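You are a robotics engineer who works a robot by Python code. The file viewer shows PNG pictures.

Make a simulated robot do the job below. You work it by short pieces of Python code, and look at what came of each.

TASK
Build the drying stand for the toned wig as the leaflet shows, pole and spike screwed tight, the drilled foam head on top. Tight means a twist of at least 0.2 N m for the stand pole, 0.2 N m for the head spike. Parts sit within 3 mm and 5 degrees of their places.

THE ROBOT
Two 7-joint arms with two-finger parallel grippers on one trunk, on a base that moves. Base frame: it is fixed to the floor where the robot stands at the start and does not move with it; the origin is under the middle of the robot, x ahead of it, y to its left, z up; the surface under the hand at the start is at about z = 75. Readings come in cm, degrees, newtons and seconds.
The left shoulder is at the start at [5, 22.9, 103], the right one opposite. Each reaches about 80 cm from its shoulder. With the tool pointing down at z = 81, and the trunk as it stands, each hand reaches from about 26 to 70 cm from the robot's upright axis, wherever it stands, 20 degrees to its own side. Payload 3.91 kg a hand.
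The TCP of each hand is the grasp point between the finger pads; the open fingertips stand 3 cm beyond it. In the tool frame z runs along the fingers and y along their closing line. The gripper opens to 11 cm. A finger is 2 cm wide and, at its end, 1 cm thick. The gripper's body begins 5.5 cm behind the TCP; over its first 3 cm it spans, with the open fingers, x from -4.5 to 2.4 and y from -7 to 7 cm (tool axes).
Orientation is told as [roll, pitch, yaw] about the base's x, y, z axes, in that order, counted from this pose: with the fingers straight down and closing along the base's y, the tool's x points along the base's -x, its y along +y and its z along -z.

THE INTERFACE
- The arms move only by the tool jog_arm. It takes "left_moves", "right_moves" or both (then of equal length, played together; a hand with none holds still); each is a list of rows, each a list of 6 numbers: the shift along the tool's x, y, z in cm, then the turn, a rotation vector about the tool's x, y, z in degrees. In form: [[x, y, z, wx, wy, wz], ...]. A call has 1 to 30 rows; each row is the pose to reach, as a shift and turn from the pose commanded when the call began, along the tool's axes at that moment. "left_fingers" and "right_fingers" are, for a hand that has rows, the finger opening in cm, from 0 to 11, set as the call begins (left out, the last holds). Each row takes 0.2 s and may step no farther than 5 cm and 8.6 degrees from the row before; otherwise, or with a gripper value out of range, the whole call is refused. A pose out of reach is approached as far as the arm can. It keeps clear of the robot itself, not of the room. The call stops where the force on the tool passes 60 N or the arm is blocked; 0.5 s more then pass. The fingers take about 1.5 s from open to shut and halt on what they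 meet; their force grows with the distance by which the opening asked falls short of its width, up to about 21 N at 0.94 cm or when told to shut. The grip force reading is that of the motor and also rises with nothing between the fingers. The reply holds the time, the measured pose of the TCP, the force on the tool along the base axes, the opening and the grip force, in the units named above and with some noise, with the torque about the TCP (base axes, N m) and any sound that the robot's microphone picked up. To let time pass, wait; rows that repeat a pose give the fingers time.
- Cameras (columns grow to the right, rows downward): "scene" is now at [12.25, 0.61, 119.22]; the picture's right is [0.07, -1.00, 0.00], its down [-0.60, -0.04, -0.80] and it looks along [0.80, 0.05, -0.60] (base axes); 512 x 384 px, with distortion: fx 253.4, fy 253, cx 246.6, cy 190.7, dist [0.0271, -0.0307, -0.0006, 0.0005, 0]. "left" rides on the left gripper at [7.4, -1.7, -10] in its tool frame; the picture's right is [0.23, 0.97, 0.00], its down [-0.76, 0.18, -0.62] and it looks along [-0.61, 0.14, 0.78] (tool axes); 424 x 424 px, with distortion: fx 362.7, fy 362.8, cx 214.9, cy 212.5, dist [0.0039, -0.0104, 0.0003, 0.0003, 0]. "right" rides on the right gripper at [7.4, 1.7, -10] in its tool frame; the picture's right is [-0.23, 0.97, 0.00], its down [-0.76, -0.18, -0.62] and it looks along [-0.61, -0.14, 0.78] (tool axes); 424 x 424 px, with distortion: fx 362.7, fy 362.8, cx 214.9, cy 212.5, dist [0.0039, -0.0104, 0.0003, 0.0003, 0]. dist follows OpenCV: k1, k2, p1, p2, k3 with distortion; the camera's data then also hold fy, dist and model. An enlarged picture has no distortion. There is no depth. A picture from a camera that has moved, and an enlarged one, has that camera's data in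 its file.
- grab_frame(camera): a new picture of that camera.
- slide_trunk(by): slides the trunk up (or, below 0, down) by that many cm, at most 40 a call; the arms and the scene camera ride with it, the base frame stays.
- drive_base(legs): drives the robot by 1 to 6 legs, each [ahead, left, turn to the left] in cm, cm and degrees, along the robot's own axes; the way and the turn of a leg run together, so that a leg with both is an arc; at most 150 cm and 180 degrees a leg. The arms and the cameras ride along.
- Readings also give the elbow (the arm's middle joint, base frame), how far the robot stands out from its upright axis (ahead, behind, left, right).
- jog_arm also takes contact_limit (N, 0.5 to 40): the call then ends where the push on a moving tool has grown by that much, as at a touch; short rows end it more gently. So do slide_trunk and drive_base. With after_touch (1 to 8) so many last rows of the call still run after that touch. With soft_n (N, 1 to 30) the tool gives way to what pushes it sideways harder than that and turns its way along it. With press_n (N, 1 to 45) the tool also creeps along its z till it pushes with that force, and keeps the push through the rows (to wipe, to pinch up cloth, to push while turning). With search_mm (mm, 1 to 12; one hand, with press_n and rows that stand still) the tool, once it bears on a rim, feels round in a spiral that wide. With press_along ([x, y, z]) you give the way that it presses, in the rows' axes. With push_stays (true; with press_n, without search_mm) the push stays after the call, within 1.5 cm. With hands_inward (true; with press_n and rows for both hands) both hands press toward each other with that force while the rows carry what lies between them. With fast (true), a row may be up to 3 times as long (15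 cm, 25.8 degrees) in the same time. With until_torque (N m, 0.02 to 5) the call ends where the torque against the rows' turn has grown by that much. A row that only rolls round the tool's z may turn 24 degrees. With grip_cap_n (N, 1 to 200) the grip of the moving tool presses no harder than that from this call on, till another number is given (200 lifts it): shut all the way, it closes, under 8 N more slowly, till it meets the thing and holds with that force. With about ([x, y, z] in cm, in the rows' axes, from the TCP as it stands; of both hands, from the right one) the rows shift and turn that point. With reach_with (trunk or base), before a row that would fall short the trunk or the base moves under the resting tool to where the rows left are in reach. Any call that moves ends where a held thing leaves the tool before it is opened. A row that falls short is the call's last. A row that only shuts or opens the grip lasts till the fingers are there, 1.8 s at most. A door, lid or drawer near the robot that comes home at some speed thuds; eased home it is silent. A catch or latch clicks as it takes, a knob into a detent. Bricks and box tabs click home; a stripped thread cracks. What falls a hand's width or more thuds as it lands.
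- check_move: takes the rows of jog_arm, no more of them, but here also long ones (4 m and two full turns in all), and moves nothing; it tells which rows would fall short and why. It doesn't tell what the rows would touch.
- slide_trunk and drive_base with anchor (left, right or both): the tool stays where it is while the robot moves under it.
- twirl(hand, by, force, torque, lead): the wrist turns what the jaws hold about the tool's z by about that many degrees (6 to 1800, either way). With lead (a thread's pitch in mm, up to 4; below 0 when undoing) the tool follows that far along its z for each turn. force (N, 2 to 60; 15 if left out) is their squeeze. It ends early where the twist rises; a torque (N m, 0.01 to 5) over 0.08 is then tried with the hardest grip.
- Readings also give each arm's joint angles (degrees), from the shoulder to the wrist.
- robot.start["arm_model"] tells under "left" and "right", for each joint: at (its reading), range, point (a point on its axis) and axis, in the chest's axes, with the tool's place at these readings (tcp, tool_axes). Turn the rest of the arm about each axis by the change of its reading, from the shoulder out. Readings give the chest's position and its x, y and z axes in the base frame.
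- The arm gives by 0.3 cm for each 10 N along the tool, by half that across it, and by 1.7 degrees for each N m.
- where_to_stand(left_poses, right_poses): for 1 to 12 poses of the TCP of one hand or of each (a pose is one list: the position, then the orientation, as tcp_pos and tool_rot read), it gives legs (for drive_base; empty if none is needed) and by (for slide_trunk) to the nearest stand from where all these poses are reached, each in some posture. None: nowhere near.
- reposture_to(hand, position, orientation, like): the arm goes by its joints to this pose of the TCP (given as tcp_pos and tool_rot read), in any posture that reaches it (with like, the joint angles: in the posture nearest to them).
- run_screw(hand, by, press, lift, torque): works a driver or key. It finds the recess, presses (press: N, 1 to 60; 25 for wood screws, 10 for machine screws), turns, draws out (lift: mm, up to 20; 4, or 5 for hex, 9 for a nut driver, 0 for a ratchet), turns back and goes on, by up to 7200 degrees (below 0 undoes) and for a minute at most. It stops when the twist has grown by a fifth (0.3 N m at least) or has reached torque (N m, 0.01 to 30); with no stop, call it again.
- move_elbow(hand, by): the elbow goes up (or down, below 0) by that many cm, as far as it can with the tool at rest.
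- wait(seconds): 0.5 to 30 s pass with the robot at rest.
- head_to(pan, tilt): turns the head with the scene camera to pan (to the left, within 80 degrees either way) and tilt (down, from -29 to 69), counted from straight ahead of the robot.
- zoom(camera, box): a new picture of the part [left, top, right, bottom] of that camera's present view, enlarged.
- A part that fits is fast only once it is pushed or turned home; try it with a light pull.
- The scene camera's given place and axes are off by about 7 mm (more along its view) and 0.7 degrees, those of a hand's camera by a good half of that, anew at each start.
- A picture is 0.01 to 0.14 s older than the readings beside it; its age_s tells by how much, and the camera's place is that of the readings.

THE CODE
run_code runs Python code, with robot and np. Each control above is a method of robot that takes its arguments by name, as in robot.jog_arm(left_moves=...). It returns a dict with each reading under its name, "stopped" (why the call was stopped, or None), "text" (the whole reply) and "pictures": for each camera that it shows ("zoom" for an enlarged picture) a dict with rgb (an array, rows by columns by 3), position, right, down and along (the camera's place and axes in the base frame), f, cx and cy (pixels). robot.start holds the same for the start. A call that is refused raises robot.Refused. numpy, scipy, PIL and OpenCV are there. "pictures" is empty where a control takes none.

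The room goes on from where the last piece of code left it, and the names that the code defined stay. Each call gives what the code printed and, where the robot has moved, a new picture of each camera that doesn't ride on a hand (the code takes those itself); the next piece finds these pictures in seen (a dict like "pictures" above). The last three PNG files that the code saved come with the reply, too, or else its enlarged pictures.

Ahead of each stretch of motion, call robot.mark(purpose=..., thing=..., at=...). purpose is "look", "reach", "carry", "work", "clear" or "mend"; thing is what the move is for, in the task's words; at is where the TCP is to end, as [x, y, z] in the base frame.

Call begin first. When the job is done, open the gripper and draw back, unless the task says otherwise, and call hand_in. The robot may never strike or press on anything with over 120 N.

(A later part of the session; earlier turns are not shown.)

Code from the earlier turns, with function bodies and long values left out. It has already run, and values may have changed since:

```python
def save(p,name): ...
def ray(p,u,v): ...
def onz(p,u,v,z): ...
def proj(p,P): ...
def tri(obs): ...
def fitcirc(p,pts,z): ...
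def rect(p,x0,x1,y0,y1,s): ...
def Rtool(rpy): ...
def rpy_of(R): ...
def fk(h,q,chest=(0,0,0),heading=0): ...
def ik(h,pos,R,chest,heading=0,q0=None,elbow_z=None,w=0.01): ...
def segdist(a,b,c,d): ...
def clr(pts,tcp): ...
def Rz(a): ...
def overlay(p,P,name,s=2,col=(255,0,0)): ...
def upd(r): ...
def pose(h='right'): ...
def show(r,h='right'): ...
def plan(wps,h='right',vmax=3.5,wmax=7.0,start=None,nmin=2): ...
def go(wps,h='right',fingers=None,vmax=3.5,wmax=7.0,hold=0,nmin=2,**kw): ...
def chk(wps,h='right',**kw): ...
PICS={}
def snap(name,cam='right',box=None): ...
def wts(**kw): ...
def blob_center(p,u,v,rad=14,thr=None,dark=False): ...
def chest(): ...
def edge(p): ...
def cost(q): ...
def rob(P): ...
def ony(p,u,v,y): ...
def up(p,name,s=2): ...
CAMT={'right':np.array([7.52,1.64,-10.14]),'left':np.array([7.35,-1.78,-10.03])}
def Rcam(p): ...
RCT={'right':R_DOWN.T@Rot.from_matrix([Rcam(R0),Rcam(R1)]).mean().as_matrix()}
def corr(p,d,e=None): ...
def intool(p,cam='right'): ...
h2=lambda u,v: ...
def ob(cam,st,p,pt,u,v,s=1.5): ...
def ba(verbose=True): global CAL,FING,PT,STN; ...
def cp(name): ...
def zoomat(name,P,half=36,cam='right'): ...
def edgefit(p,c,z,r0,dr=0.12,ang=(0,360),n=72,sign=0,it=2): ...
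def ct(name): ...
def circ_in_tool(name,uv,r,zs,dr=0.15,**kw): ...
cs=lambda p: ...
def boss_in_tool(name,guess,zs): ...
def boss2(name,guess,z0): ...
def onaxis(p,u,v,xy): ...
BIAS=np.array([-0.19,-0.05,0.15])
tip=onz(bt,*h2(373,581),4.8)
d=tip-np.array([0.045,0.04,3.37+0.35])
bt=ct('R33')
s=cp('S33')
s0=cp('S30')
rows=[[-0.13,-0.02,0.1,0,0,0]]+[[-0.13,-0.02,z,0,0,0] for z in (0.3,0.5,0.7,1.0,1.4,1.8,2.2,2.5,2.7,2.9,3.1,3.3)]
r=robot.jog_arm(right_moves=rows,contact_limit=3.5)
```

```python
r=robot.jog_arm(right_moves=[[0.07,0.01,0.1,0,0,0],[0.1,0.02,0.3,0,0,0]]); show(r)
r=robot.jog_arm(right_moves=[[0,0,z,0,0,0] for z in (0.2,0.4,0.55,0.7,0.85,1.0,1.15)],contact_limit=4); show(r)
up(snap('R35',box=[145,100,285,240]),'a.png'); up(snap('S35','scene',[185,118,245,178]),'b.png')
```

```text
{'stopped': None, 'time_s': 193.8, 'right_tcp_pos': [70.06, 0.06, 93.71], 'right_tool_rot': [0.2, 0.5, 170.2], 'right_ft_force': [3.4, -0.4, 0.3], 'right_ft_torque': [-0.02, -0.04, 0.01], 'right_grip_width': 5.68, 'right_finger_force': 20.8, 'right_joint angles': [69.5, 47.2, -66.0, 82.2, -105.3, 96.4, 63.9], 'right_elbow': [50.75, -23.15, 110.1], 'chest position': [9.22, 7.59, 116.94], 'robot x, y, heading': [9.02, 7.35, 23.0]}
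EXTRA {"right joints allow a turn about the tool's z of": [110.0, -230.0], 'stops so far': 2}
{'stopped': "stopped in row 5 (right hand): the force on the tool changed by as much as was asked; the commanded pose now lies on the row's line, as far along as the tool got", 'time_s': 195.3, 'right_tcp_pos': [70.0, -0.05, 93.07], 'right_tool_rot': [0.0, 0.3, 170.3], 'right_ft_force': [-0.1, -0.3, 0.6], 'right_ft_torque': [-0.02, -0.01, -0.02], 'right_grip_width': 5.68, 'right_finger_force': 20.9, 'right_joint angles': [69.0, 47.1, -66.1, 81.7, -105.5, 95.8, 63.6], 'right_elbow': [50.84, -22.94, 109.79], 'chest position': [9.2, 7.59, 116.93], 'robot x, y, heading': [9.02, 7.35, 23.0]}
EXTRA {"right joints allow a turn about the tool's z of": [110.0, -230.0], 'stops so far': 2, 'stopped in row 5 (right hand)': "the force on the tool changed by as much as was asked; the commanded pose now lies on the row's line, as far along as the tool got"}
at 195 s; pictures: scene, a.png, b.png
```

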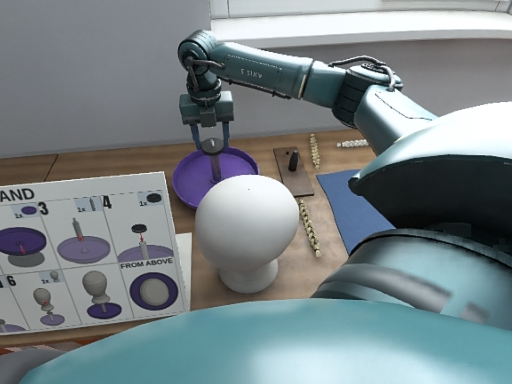

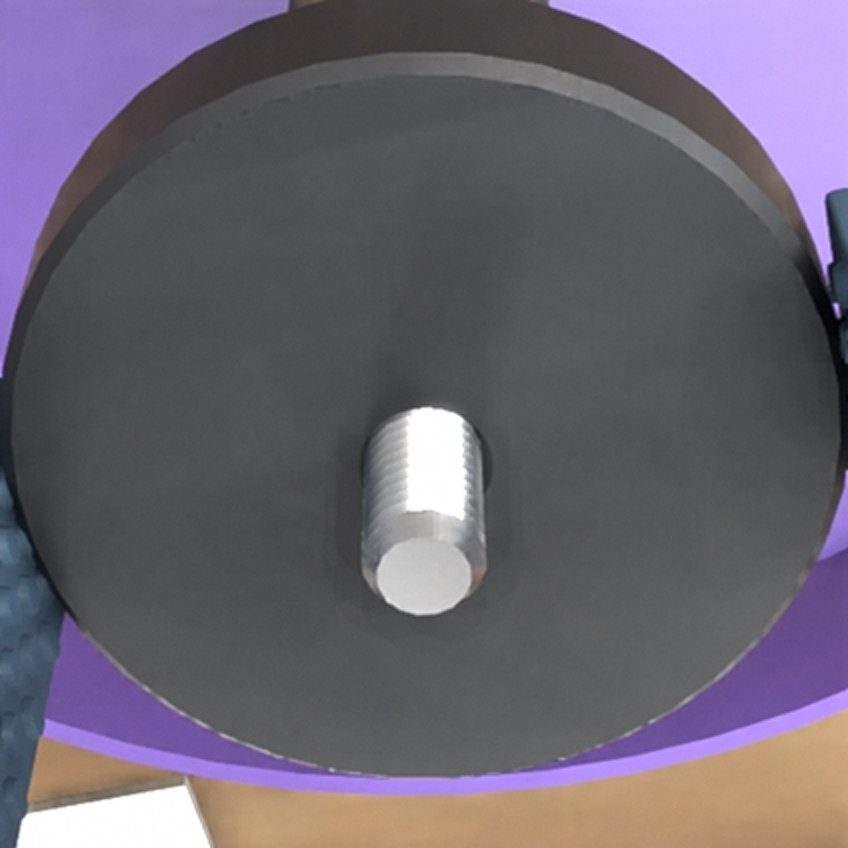

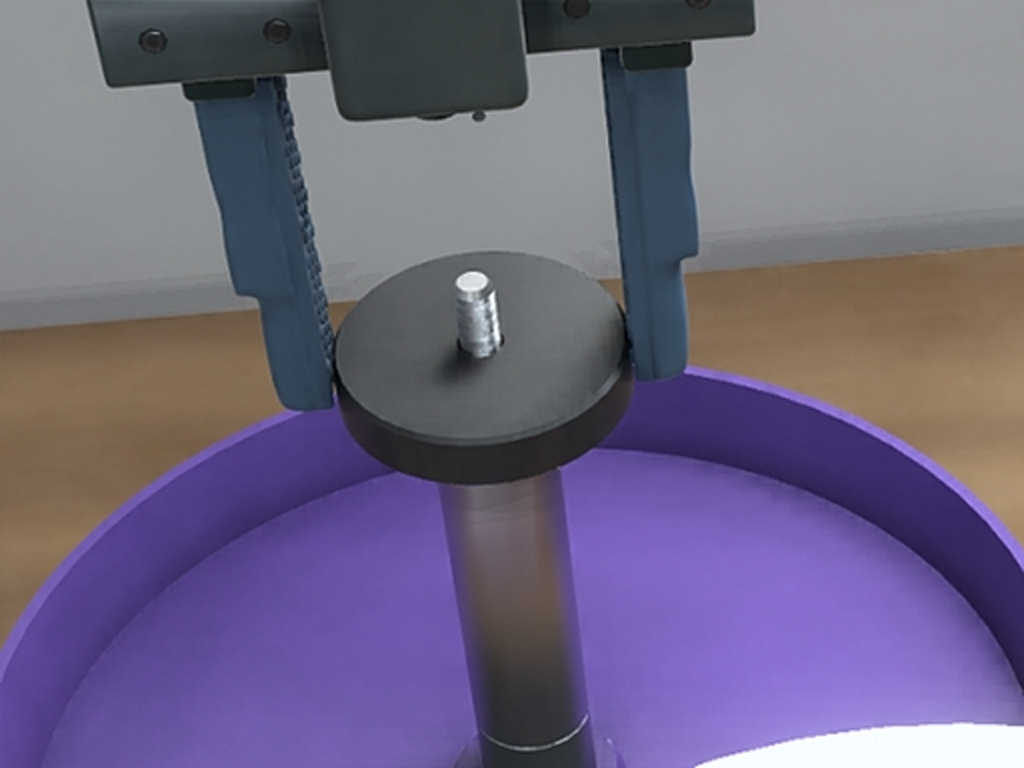

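```python
K=PT['spike']-BIAS; print(K)
robot.mark(purpose='clear',thing='black disc',at=[70,0,97.5])
p0,R_=pose()
rows=[[0,0,0,0,0,0]]*2+[[0,0,-z,0,0,0] for z in (0.5,1.7,3.2,4.4)]
r=robot.jog_arm(right_moves=rows,right_fingers=7.2); show(r)
up(snap('S36','scene',[185,118,245,178]),'c.png'); snap('R36',box=[165,70,265,170])
robot.mark(purpose='reach',thing='head spike',at=[float(K[0]),float(K[1]),80])
wp=[([69.8,-11,97],[0,0,170+45]),([69.5,-21,92.5],[0,0,170+80]),([K[0],K[1],87.3],[0,0,170+95])]
chk(wp,wmax=8)
go(wp,wmax=8,fingers=4.6,hold=1)
save(snap('R37'),'a.png'); up(zoomat('R37k',[69.25,-23.33,79.5],half=75),'b.png')
```

```text
[ 69.432 -23.28   83.088]
{'stopped': None, 'time_s': 197.2, 'right_tcp_pos': [69.87, 0.08, 97.31], 'right_tool_rot': [0.0, 0.3, 170.3], 'right_ft_force': [-0.2, -0.1, -0.7], 'right_ft_torque': [-0.02, 0.01, 0.01], 'right_grip_width': 7.22, 'right_finger_force': 0.1, 'right_joint angles': [72.9, 47.3, -64.7, 82.8, -103.5, 100.7, 64.4], 'right_elbow': [51.0, -23.01, 111.18], 'chest position': [9.21, 7.59, 116.94], 'robot x, y, heading': [9.02, 7.35, 23.0]}
EXTRA {"right joints allow a turn about the tool's z of": [110.0, -230.0], 'stops so far': 2}
14 every row is in reach
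{'stopped': None, 'time_s': 200.5, 'right_tcp_pos': [69.4, -23.53, 87.41], 'right_tool_rot': [-0.3, 0.0, -94.9], 'right_ft_force': [-0.2, 0.0, -0.1], 'right_ft_torque': [-0.01, 0.04, 0.0], 'right_grip_width': 4.6, 'right_finger_force': 0.1, 'right_joint angles': [57.2, 74.8, -67.7, 80.1, -96.3, 79.5, -57.8], 'right_elbow': [42.27, -35.18, 112.28], 'chest position': [9.2, 7.59, 116.94], 'robot x, y, heading': [9.02, 7.35, 23.0]}
EXTRA {"right joints allow a turn about the tool's z of": [230.0, -110.0], 'stops so far': 2}
at 201 s; pictures: scene, c.png, a.png, b.png
```

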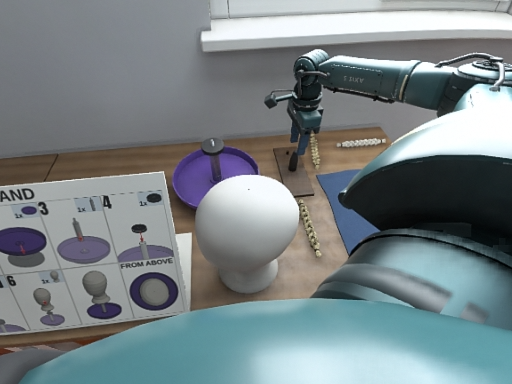

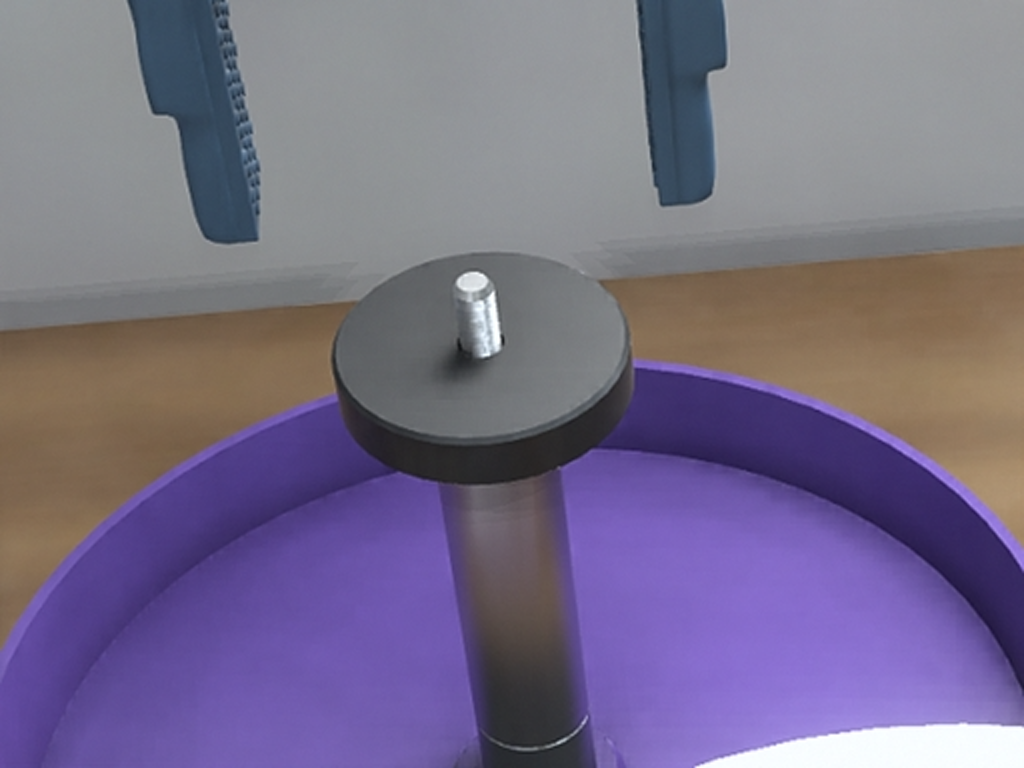

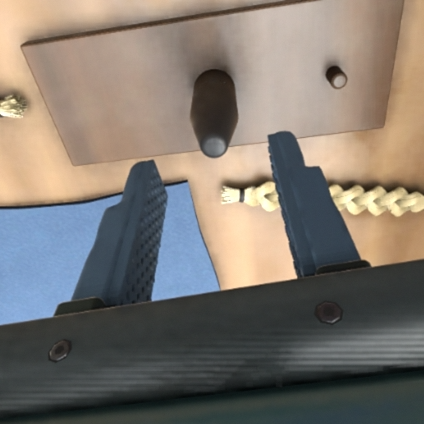

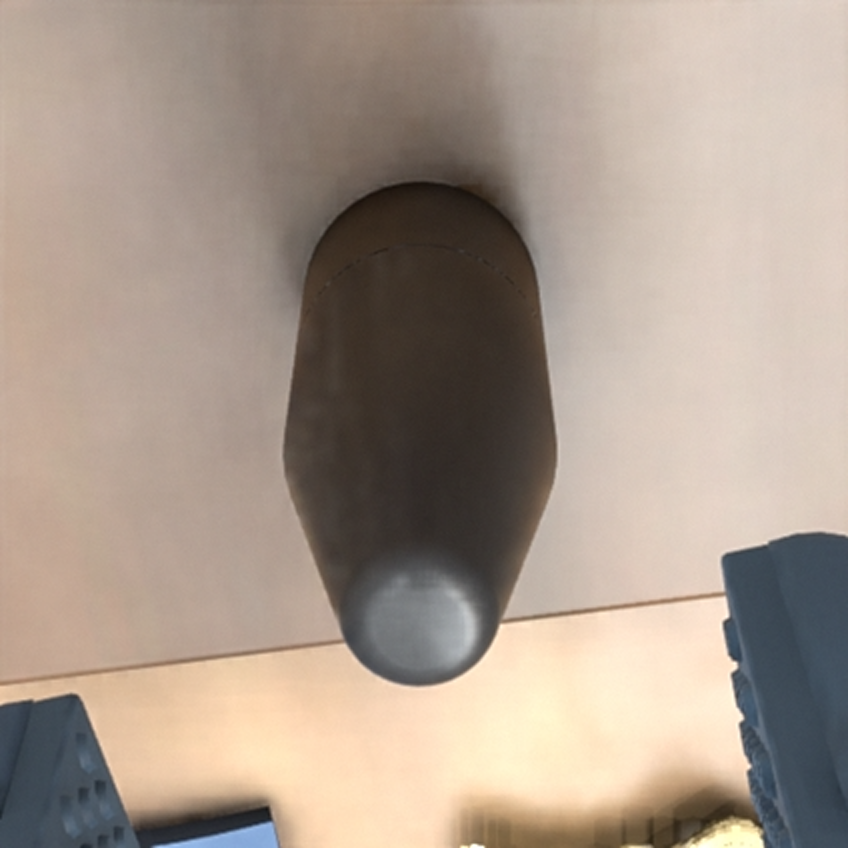

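```python
bt=ct('R37k')
for z in (11.0,11.3,11.6):
    c0=onz(bt,*h2(420,183),z)[:2]+np.array([-1.22,-0.28]); print(z,edgefit(bt,c0,z,1.25,0.1,ang=(-55,80),n=50,sign=1))
for z in (4.1,4.3,4.5): print('tip',onz(bt,*h2(420,624),z))
for z in (6.8,7.2,7.6): print('knee',onz(bt,*h2(420,460),z),np.linalg.norm(onz(bt,*h2(283,460),z)-onz(bt,*h2(557,460),z)))
print(pose()[1].T@np.array([0,0,-1.]), rpy_of(Rcam(PICS['R37'])@RCT['right'].T))
```

```text
11.0 (array([0.392, 0.103]), 1.2299, 50, 0.0036)
11.3 (array([0.285, 0.079]), 1.2479, 50, 0.0029)
11.6 (array([0.182, 0.056]), 1.2647, 50, 0.0033)
tip [0.365 0.072 4.1  ]
tip [0.26  0.048 4.3  ]
tip [0.155 0.023 4.5  ]
knee [0.518 0.114 6.8  ] 2.4089328207368994
knee [0.345 0.074 7.2  ] 2.465538057478307
knee [0.172 0.033 7.6  ] 2.5221432942197137
[0.    0.005 1.   ] [ -0.449  -0.099 -94.924]
at 201 s; pictures: none, as the robot has not moved
```

```python
rows=[[0.26*f,0.055*f,z,-0.3*f,0,0] for f,z in [(0.4,1.0),(0.85,3.0),(1,5.2),(1,6.7),(1,7.4)]]
r=robot.jog_arm(right_moves=rows,right_fingers=4.0); show(r)
up(snap('R38',box=[140,90,290,240]),'a.png'); bt=ct('R38')
out=[]
for z in (3.7,3.95,4.2):
    e=edgefit(bt,(0.0+(3.95-z)*0.45,0),z,1.25,0.3,ang=(-55,80),n=50,sign=1); print(z,e)
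```

```text
{'stopped': None, 'time_s': 201.9, 'right_tcp_pos': [69.29, -23.12, 80.03], 'right_tool_rot': [0.1, -0.1, -95.1], 'right_ft_force': [-0.4, 0.2, 0.6], 'right_ft_torque': [0.01, 0.01, 0.02], 'right_grip_width': 4.0, 'right_finger_force': 0.1, 'right_joint angles': [50.8, 69.7, -70.0, 73.8, -98.1, 70.0, -58.7], 'right_elbow': [43.19, -33.69, 109.36], 'chest position': [9.2, 7.59, 116.94], 'robot x, y, heading': [9.02, 7.35, 23.0]}
EXTRA {"right joints allow a turn about the tool's z of": [230.0, -110.0], 'stops so far': 2}
3.7 (array([ 0.083, -0.025]), 1.2178, 50, 0.0036)
3.95 (array([-0.056, -0.057]), 1.2383, 50, 0.0029)
4.2 (array([-0.196, -0.091]), 1.2607, 50, 0.0032)
at 202 s; pictures: scene, a.png
```

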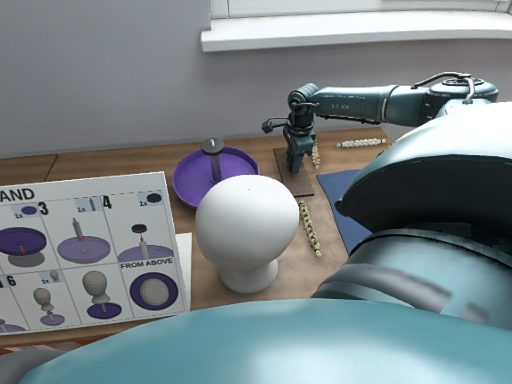

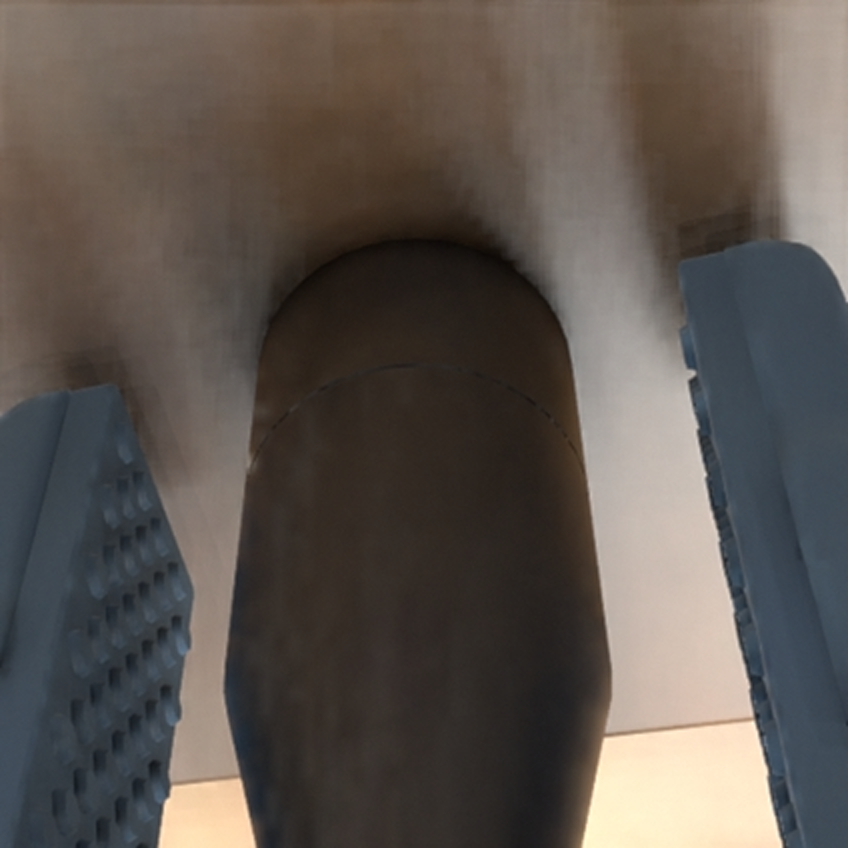

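```python
r=robot.jog_arm(right_moves=[[-0.06,-0.06,0,0,0,0]]*3,right_fingers=0); show(r)
robot.mark(purpose='carry',thing='head spike',at=[70,0,95.6])
r=robot.jog_arm(right_moves=[[0,0,-z,0,0,0] for z in (0.3,0.8,1.3,1.8,2.3)],contact_limit=8); show(r)
if r['stopped'] is None and r['right_grip_width']>2:
    p0=pose()[0]
    wp=[([p0[0],-21.5,90],[0,0,-78]),([69.7,-12,98.5],[0,0,-48]),([70.0,0.0,99.6],[0,0,-10])]
    chk(wp,wmax=8); go(wp,wmax=8,hold=2)
    up(snap('R39',box=[165,65,265,165]),'a.png'); up(snap('S39','scene',[185,105,245,165]),'b.png')
```

```text
{'stopped': None, 'time_s': 203.1, 'right_tcp_pos': [69.52, -23.28, 80.27], 'right_tool_rot': [0.1, -0.2, -95.2], 'right_ft_force': [0.1, -0.3, 0.7], 'right_ft_torque': [-0.01, 0.0, -0.03], 'right_grip_width': 2.41, 'right_finger_force': 21.0, 'right_joint angles': [50.8, 69.9, -69.9, 74.0, -98.0, 70.0, -58.8], 'right_elbow': [43.08, -33.62, 109.74], 'chest position': [9.21, 7.59, 116.94], 'robot x, y, heading': [9.02, 7.35, 23.0]}
EXTRA {'left_mean force': [-0.03, 0.13, 0.08], 'right_mean force': [-0.18, -0.16, -0.14], "right joints allow a turn about the tool's z of": [230.0, -110.0], 'stops so far': 2}
{'stopped': None, 'time_s': 204.5, 'right_tcp_pos': [69.48, -23.13, 82.51], 'right_tool_rot': [0.1, -0.1, -95.2], 'right_ft_force': [0.0, -0.1, -0.5], 'right_ft_torque': [-0.03, 0.0, -0.01], 'right_grip_width': 2.41, 'right_finger_force': 21.3, 'right_joint angles': [52.6, 71.5, -68.9, 76.3, -97.8, 72.9, -58.2], 'right_elbow': [43.0, -34.19, 110.66], 'chest position': [9.2, 7.59, 116.94], 'robot x, y, heading': [9.02, 7.35, 23.0]}
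EXTRA {"right joints allow a turn about the tool's z of": [230.0, -110.0], 'stops so far': 2}
13 every row is in reach
{'stopped': None, 'time_s': 207.6, 'right_tcp_pos': [69.85, -0.03, 99.72], 'right_tool_rot': [0.0, 0.0, -10.2], 'right_ft_force': [-0.2, -1.1, -0.7], 'right_ft_torque': [-0.02, 0.0, -0.01], 'right_grip_width': 2.41, 'right_finger_force': 20.9, 'right_joint angles': [77.4, 47.8, -67.4, 82.5, -100.3, 101.8, -115.0], 'right_elbow': [51.42, -22.85, 112.91], 'chest position': [9.21, 7.59, 116.99], 'robot x, y, heading': [9.02, 7.35, 23.0]}
EXTRA {'left_mean force': [0.2, -0.38, 0.52], 'right_mean force': [0.15, 0.48, -0.37], "right joints allow a turn about the tool's z of": [290.0, -50.0], 'stops so far': 2}
at 208 s; pictures: scene, a.png, b.png
```

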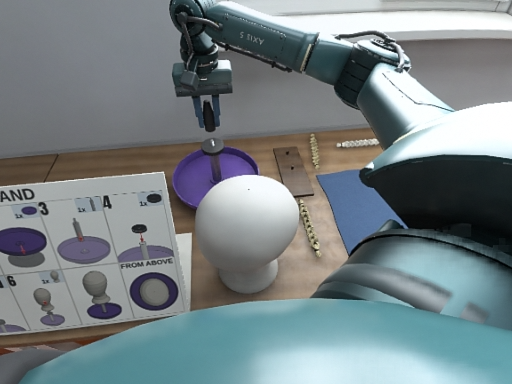

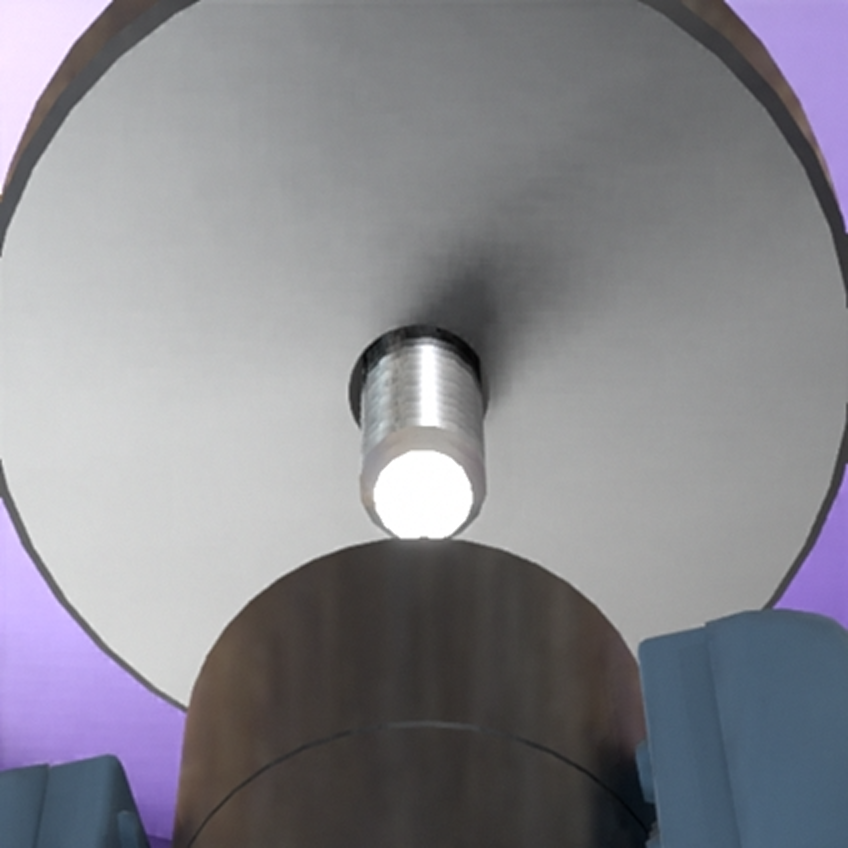

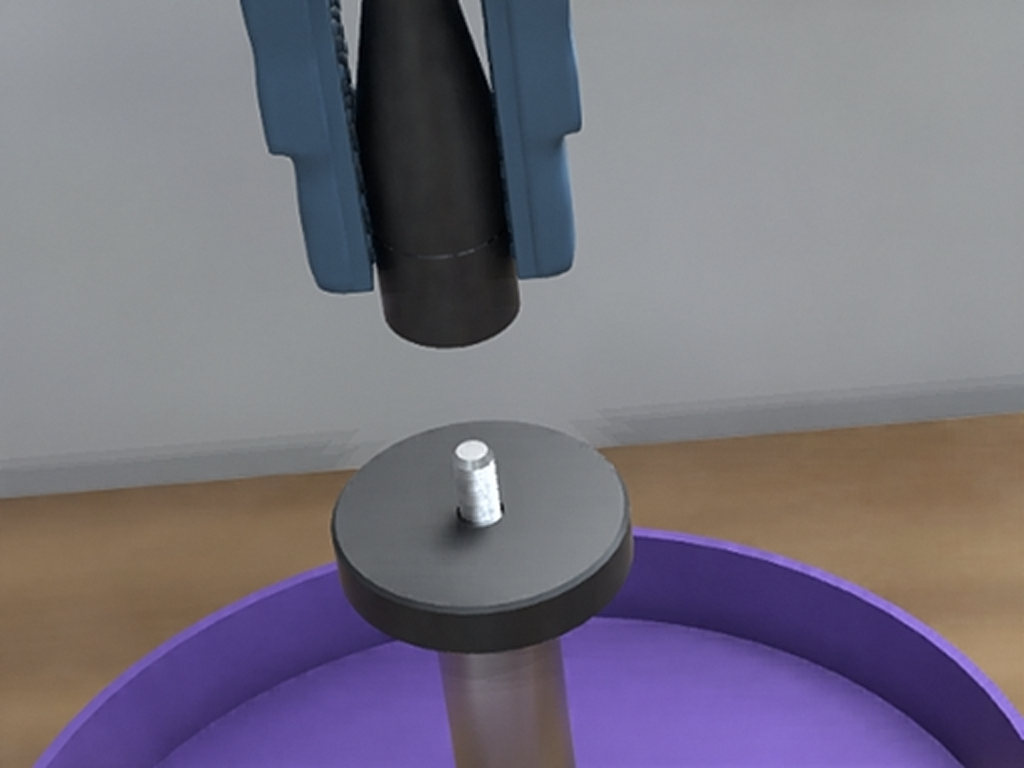

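```python
snap('R39w',box=[140,35,290,185])
# the disc's top face radius, from the time it was held
bt=ct('R35'); print('held',edgefit(bt,(0.045,0.04),2.17,2.76,0.05,ang=(-50,70),n=60))
bt=ct('R39')
for z in (3.8,4.0,4.2):
    c0=onz(bt,*h2(420,538),z)[:2]+np.array([-1.22,-0.28]); print('spike',z,edgefit(bt,c0,z,1.24,0.1,ang=(-50,70),n=50,sign=1))
for z in (7.3,7.55,7.8): print('tip',onz(bt,*h2(423,495),z),np.linalg.norm(onz(bt,*h2(360,487),z+.1)-onz(bt,*h2(487,487),z+.1)))
bw=ct('R39w')
for z in (8.6,8.85,9.1):
    c0=onz(bt,*h2(419,393),z); print('disc',z,c0,edgefit(bw,c0,z,2.75,0.1,ang=(-100,120),n=70,sign=-1))
print(pose()[1].T@np.array([0,0,-1.]), rpy_of(Rcam(PICS['R39'])@RCT['right'].T),PICS['R39']['position']-pose()[1]@CAMT['right'])
```

```text
held (array([0.039, 0.037]), 2.7538, 38, 0.0023)
spike 3.8 (array([0.182, 0.049]), 1.2196, 50, 0.0015)
spike 4.0 (array([0.073, 0.024]), 1.2369, 50, 0.0013)
spike 4.2 (array([-0.038, -0.001]), 1.2551, 50, 0.0016)
tip [0.01  0.038 7.3  ] 0.7765918617408243
tip [-0.102  0.013  7.55 ] 0.7876087960349338
tip [-0.215 -0.013  7.8  ] 0.7986257303290427
disc 8.6 [0.112 0.041 8.6  ] (array([0.116, 0.035]), 2.7538, 70, 0.0022)
disc 8.85 [0.008 0.017 8.85 ] (array([0.012, 0.011]), 2.7905, 70, 0.0035)
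disc 9.1 [-0.095 -0.006  9.1  ] (array([-0.09 , -0.012]), 2.8267, 70, 0.0026)
[0. 0. 1.] [ -0.043   0.018 -10.071] [69.742 -0.028 99.84 ]
at 208 s; pictures: 313_zoom.png
```

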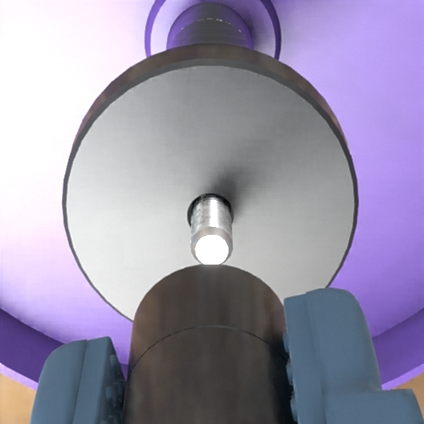

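```python
def disc_in_tool(name,guess,z0):
    bt=ct(name); out=[]
    for z in (z0-0.1,z0,z0+0.1):
        g=np.array(guess)+(z0-z)*np.array([0.47,0.11])
        c,rr,n_,res=edgefit(bt,g,z,2.754+(z-z0)*0.17,0.06,ang=(-60,85),n=70,sign=-1); out.append((c[0],c[1],z,rr,res))
    out=np.array(out); k=np.polyfit(out[:,3],out[:,:3],1); return k[0]*2.754+k[1],out
rows=[[-0.04*min(1,2*f),0.015*min(1,2*f),3.0*f,0,0,0] for f in (0.2,0.5,0.78,0.94,1,1)]
r=robot.jog_arm(right_moves=rows,contact_limit=3); show(r)
up(snap('R40',box=[135,50,295,210]),'a.png'); up(snap('S40','scene',[185,105,245,165]),'b.png')
bt=ct('R40')
for z in (5.5,5.7,5.9):
    print(z,edgefit(bt,(0.12+(5.6-z)*0.47,0.03),z,2.76,0.2,ang=(-60,85),n=70,sign=-1,it=3))
```

```text
{'stopped': None, 'time_s': 209.3, 'right_tcp_pos': [70.04, -0.21, 96.54], 'right_tool_rot': [0.0, 0.0, -10.3], 'right_ft_force': [-1.3, 0.8, 0.6], 'right_ft_torque': [-0.05, -0.03, -0.01], 'right_grip_width': 2.41, 'right_finger_force': 21.1, 'right_joint angles': [74.3, 48.1, -68.4, 82.4, -101.8, 98.1, -115.3], 'right_elbow': [51.23, -23.21, 111.58], 'chest position': [9.21, 7.59, 116.99], 'robot x, y, heading': [9.02, 7.35, 23.0]}
EXTRA {"right joints allow a turn about the tool's z of": [290.0, -50.0], 'stops so far': 2}
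5.5 (array([0.207, 0.172]), 2.7602, 62, 0.0029)
5.7 (array([0.112, 0.151]), 2.7935, 62, 0.0031)
5.9 (array([0.011, 0.13 ]), 2.8313, 62, 0.0031)
at 209 s; pictures: scene, a.png, b.png
```

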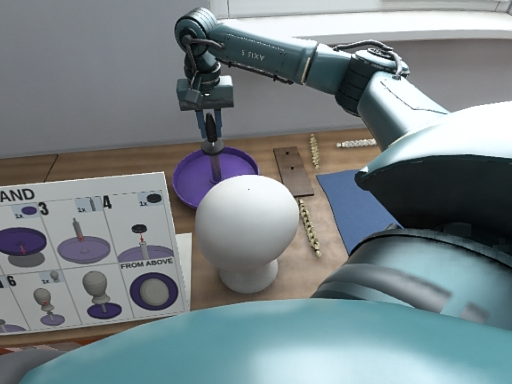

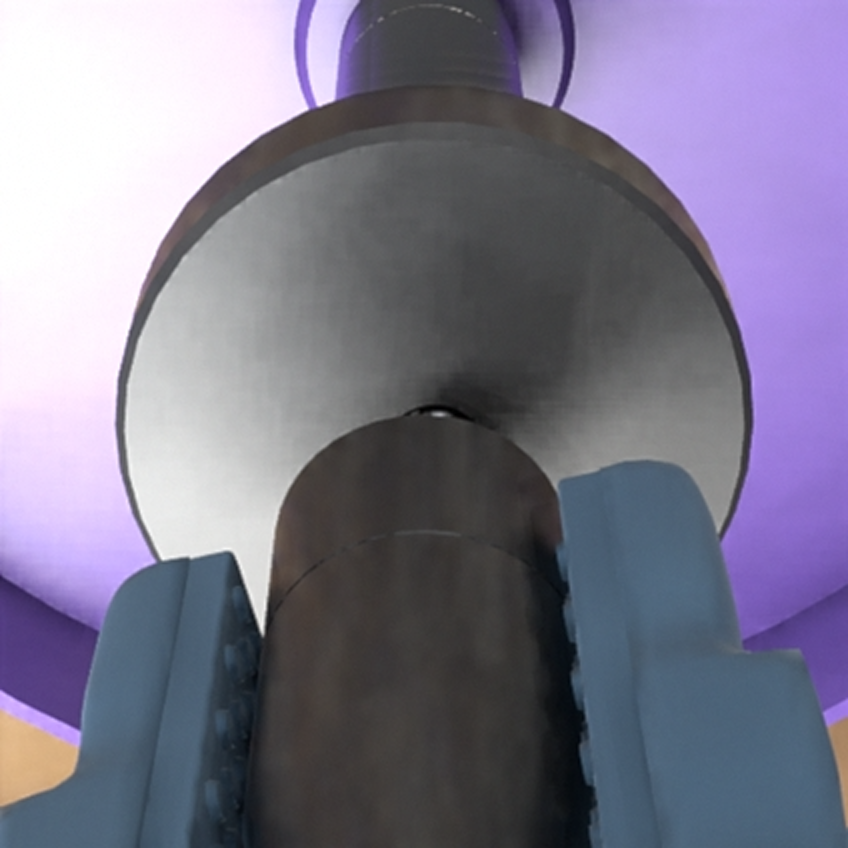

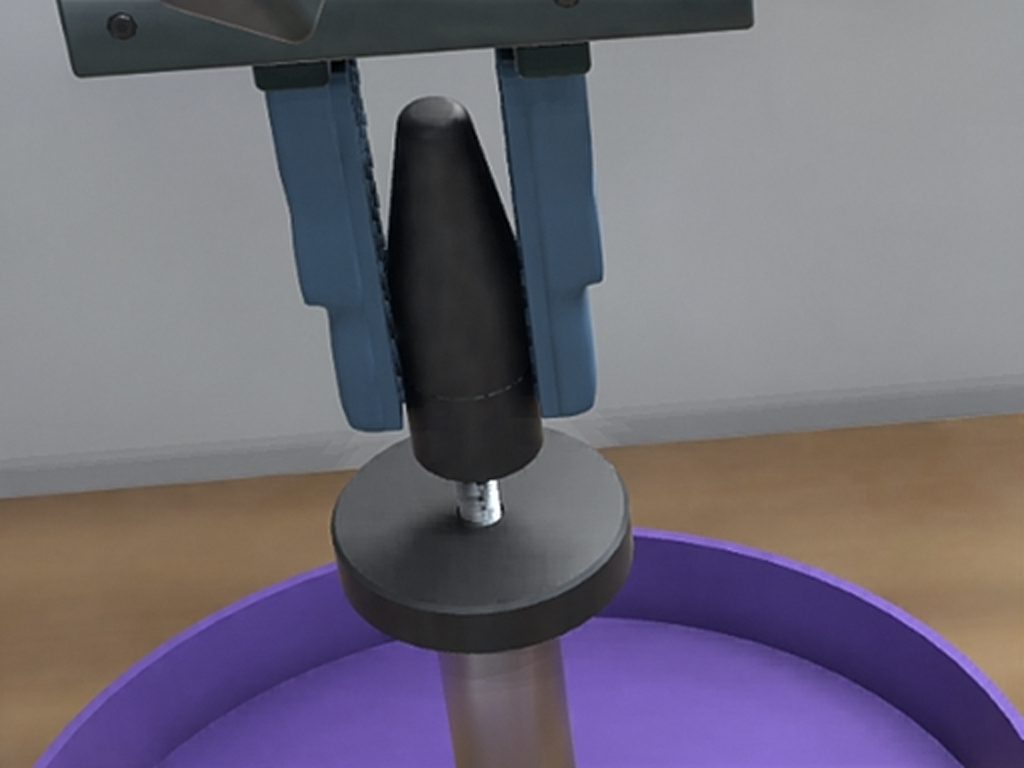

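```python
r=robot.jog_arm(right_moves=[[0.07,0.13,0,0,0,0]]*2); show(r)
snap('R41',box=[135,50,295,210]); print(disc_in_tool('R41',(0.15,0.05),5.46))
r=robot.jog_arm(right_moves=[[0,0,0,0,0,0]]*6,press_n=4); show(r)
up(snap('R42',box=[135,50,295,210]),'a.png'); up(snap('S42','scene',[185,105,245,165]),'b.png')
```

```text
{'stopped': None, 'time_s': 209.9, 'right_tcp_pos': [69.83, 0.04, 96.45], 'right_tool_rot': [0.0, 0.0, -10.3], 'right_ft_force': [-1.1, -0.2, -0.3], 'right_ft_torque': [-0.02, -0.03, -0.01], 'right_grip_width': 2.41, 'right_finger_force': 21.3, 'right_joint angles': [74.2, 47.9, -68.5, 82.6, -101.8, 98.1, -115.0], 'right_elbow': [50.98, -23.11, 111.81], 'chest position': [9.21, 7.59, 116.99], 'robot x, y, heading': [9.02, 7.35, 23.0]}
EXTRA {"right joints allow a turn about the tool's z of": [290.0, -50.0], 'stops so far': 2}
(array([ 0.09 , -0.009,  5.473]), array([[ 0.146,  0.005,  5.36 ,  2.734,  0.003],
       [ 0.095, -0.007,  5.46 ,  2.753,  0.003],
       [ 0.049, -0.019,  5.56 ,  2.768,  0.003]]))
{'stopped': None, 'time_s': 211.4, 'right_tcp_pos': [69.81, -0.09, 95.9], 'right_tool_rot': [0.0, -0.3, -10.2], 'right_ft_force': [1.4, -0.8, 1.9], 'right_ft_torque': [-0.05, -0.12, 0.0], 'right_grip_width': 2.41, 'right_finger_force': 20.9, 'right_joint angles': [73.6, 48.0, -68.7, 82.7, -102.3, 97.3, -114.9], 'right_elbow': [51.06, -23.0, 111.32], 'chest position': [9.22, 7.58, 116.99], 'robot x, y, heading': [9.03, 7.35, 23.0]}
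EXTRA {'left_mean force': [0.08, -0.21, -0.08], 'right_mean force': [1.14, -0.65, 0.68], "right joints allow a turn about the tool's z of": [290.0, -50.0], 'stops so far': 2}
at 211 s; pictures: scene, a.png, b.png
```

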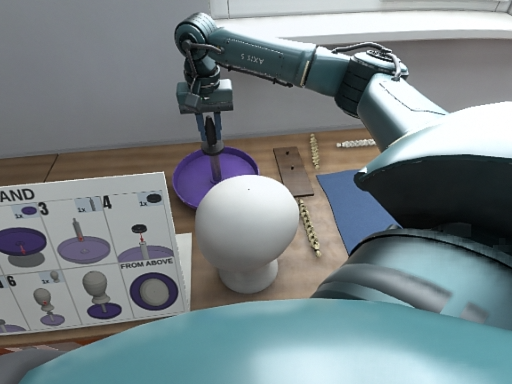

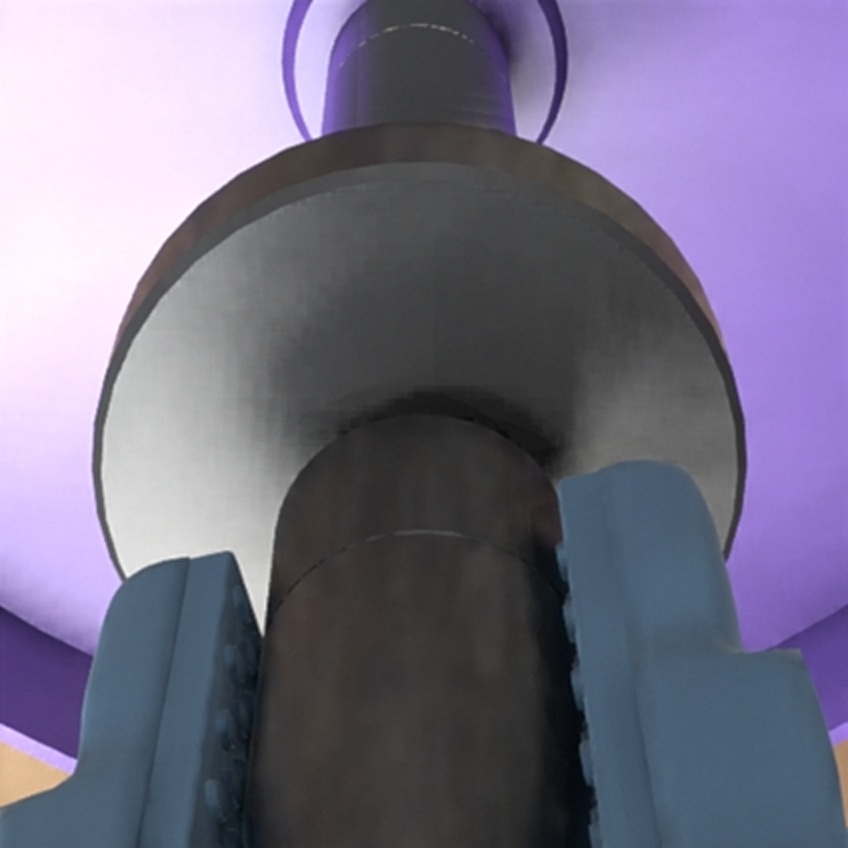

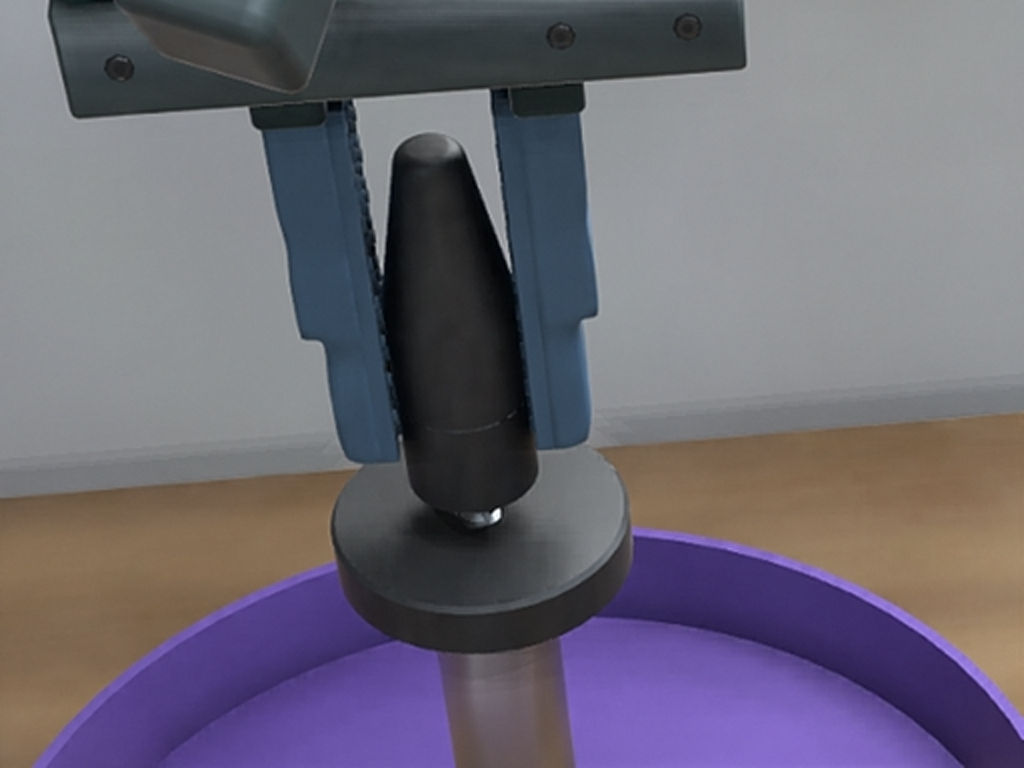

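```python
robot.mark(purpose='work',thing='head spike',at=[69.95,-0.05,95.1])
angs=[0,0,5,15,30,50,72,94,116,138,160,182,204,222,234,240]
r=robot.jog_arm(right_moves=[[-0.04,-0.01,0,0,0,float(a)] for a in angs],press_n=5,until_torque=0.2); show(r)
up(snap('R43',box=[135,50,295,210]),'a.png'); up(snap('S43','scene',[185,105,245,165]),'b.png')
```

```text
{'stopped': None, 'time_s': 215.2, 'right_tcp_pos': [70.01, -0.08, 95.32], 'right_tool_rot': [-0.1, 0.0, 110.1], 'right_ft_force': [3.6, -1.1, 4.5], 'right_ft_torque': [-0.04, 0.02, 0.01], 'right_grip_width': 2.41, 'right_finger_force': 21.3, 'right_joint angles': [63.2, 44.0, -52.2, 82.1, -112.0, 104.6, 121.9], 'right_elbow': [50.48, -21.84, 107.65], 'chest position': [9.21, 7.58, 116.99], 'robot x, y, heading': [9.03, 7.35, 23.0]}
EXTRA {"right joints allow a turn about the tool's z of": [50.0, -290.0], 'stops so far': 2}
at 215 s; pictures: scene, a.png, b.png
```

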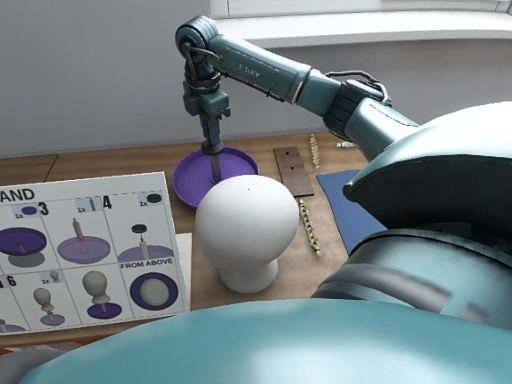

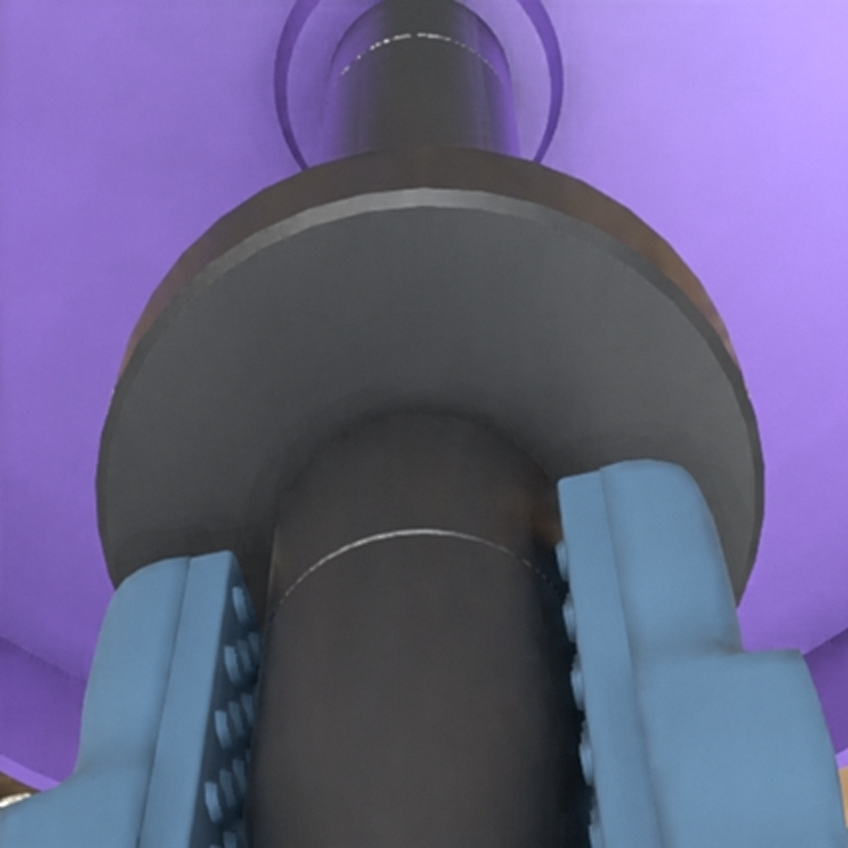

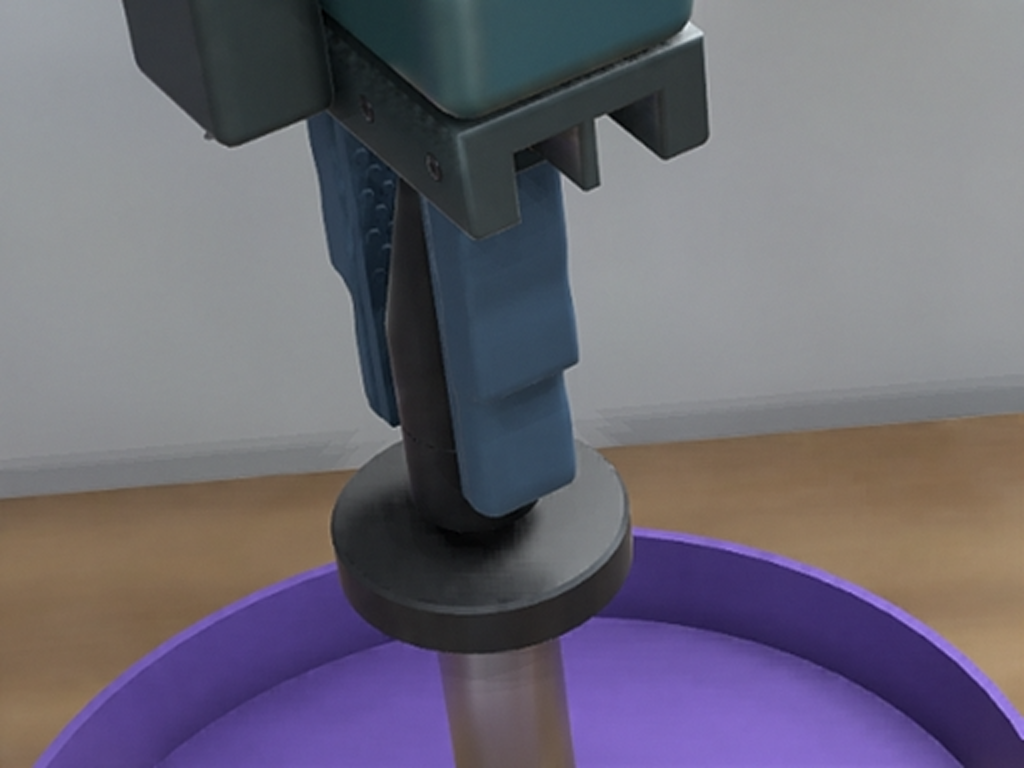

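```python
print(disc_in_tool('R43',(0.05,0.05),4.4))
d=pose()[1].T@np.array([0.08,-0.02,0.05])
r=robot.jog_arm(right_moves=[[float(d[0]),float(d[1]),float(d[2]),0,0,0]]); show(r)
r=robot.twirl(hand='right',by=1300,force=15,torque=0.3,lead=1.25); show(r)
up(snap('R44',box=[135,50,295,210]),'a.png'); up(snap('S44','scene',[185,105,245,165]),'b.png')
```

```text
(array([0.082, 0.101, 4.383]), array([[ 0.134,  0.131,  4.3  ,  2.717,  0.002],
       [ 0.083,  0.114,  4.4  ,  2.74 ,  0.003],
       [-0.013,  0.027,  4.5  ,  2.842,  0.003]]))
{'stopped': None, 'time_s': 215.6, 'right_tcp_pos': [70.02, -0.08, 95.32], 'right_tool_rot': [0.0, 0.0, 110.1], 'right_ft_force': [0.1, -1.9, 3.7], 'right_ft_torque': [-0.02, 0.03, 0.02], 'right_grip_width': 2.41, 'right_finger_force': 20.9, 'right_joint angles': [63.2, 43.9, -52.2, 82.1, -112.0, 104.6, 121.8], 'right_elbow': [50.48, -21.84, 107.65], 'chest position': [9.19, 7.59, 116.99], 'robot x, y, heading': [9.02, 7.35, 23.0]}
EXTRA {"right joints allow a turn about the tool's z of": [50.0, -290.0], 'stops so far': 2}
{'stopped': None, 'time_s': 279.5, 'right_tcp_pos': [69.89, -0.05, 94.67], 'right_tool_rot': [0.2, 0.3, 79.2], 'right_ft_force': [0.3, -1.0, -0.7], 'right_ft_torque': [-0.01, 0.0, 0.01], 'right_grip_width': 3.83, 'right_finger_force': 0.1, 'right_joint angles': [63.4, 44.1, -53.5, 81.8, -111.7, 103.8, 152.8], 'right_elbow': [50.57, -21.89, 107.43], 'chest position': [9.2, 7.59, 116.99], 'robot x, y, heading': [9.02, 7.35, 23.0]}
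EXTRA {'left_mean force': [-0.22, -0.14, 0.05], 'right_mean force': [-0.38, 0.32, 0.16], 'stops so far': 2, 'fingers rolled': 1110.0, 'strokes': 7}
at 280 s; pictures: scene, a.png, b.png
```

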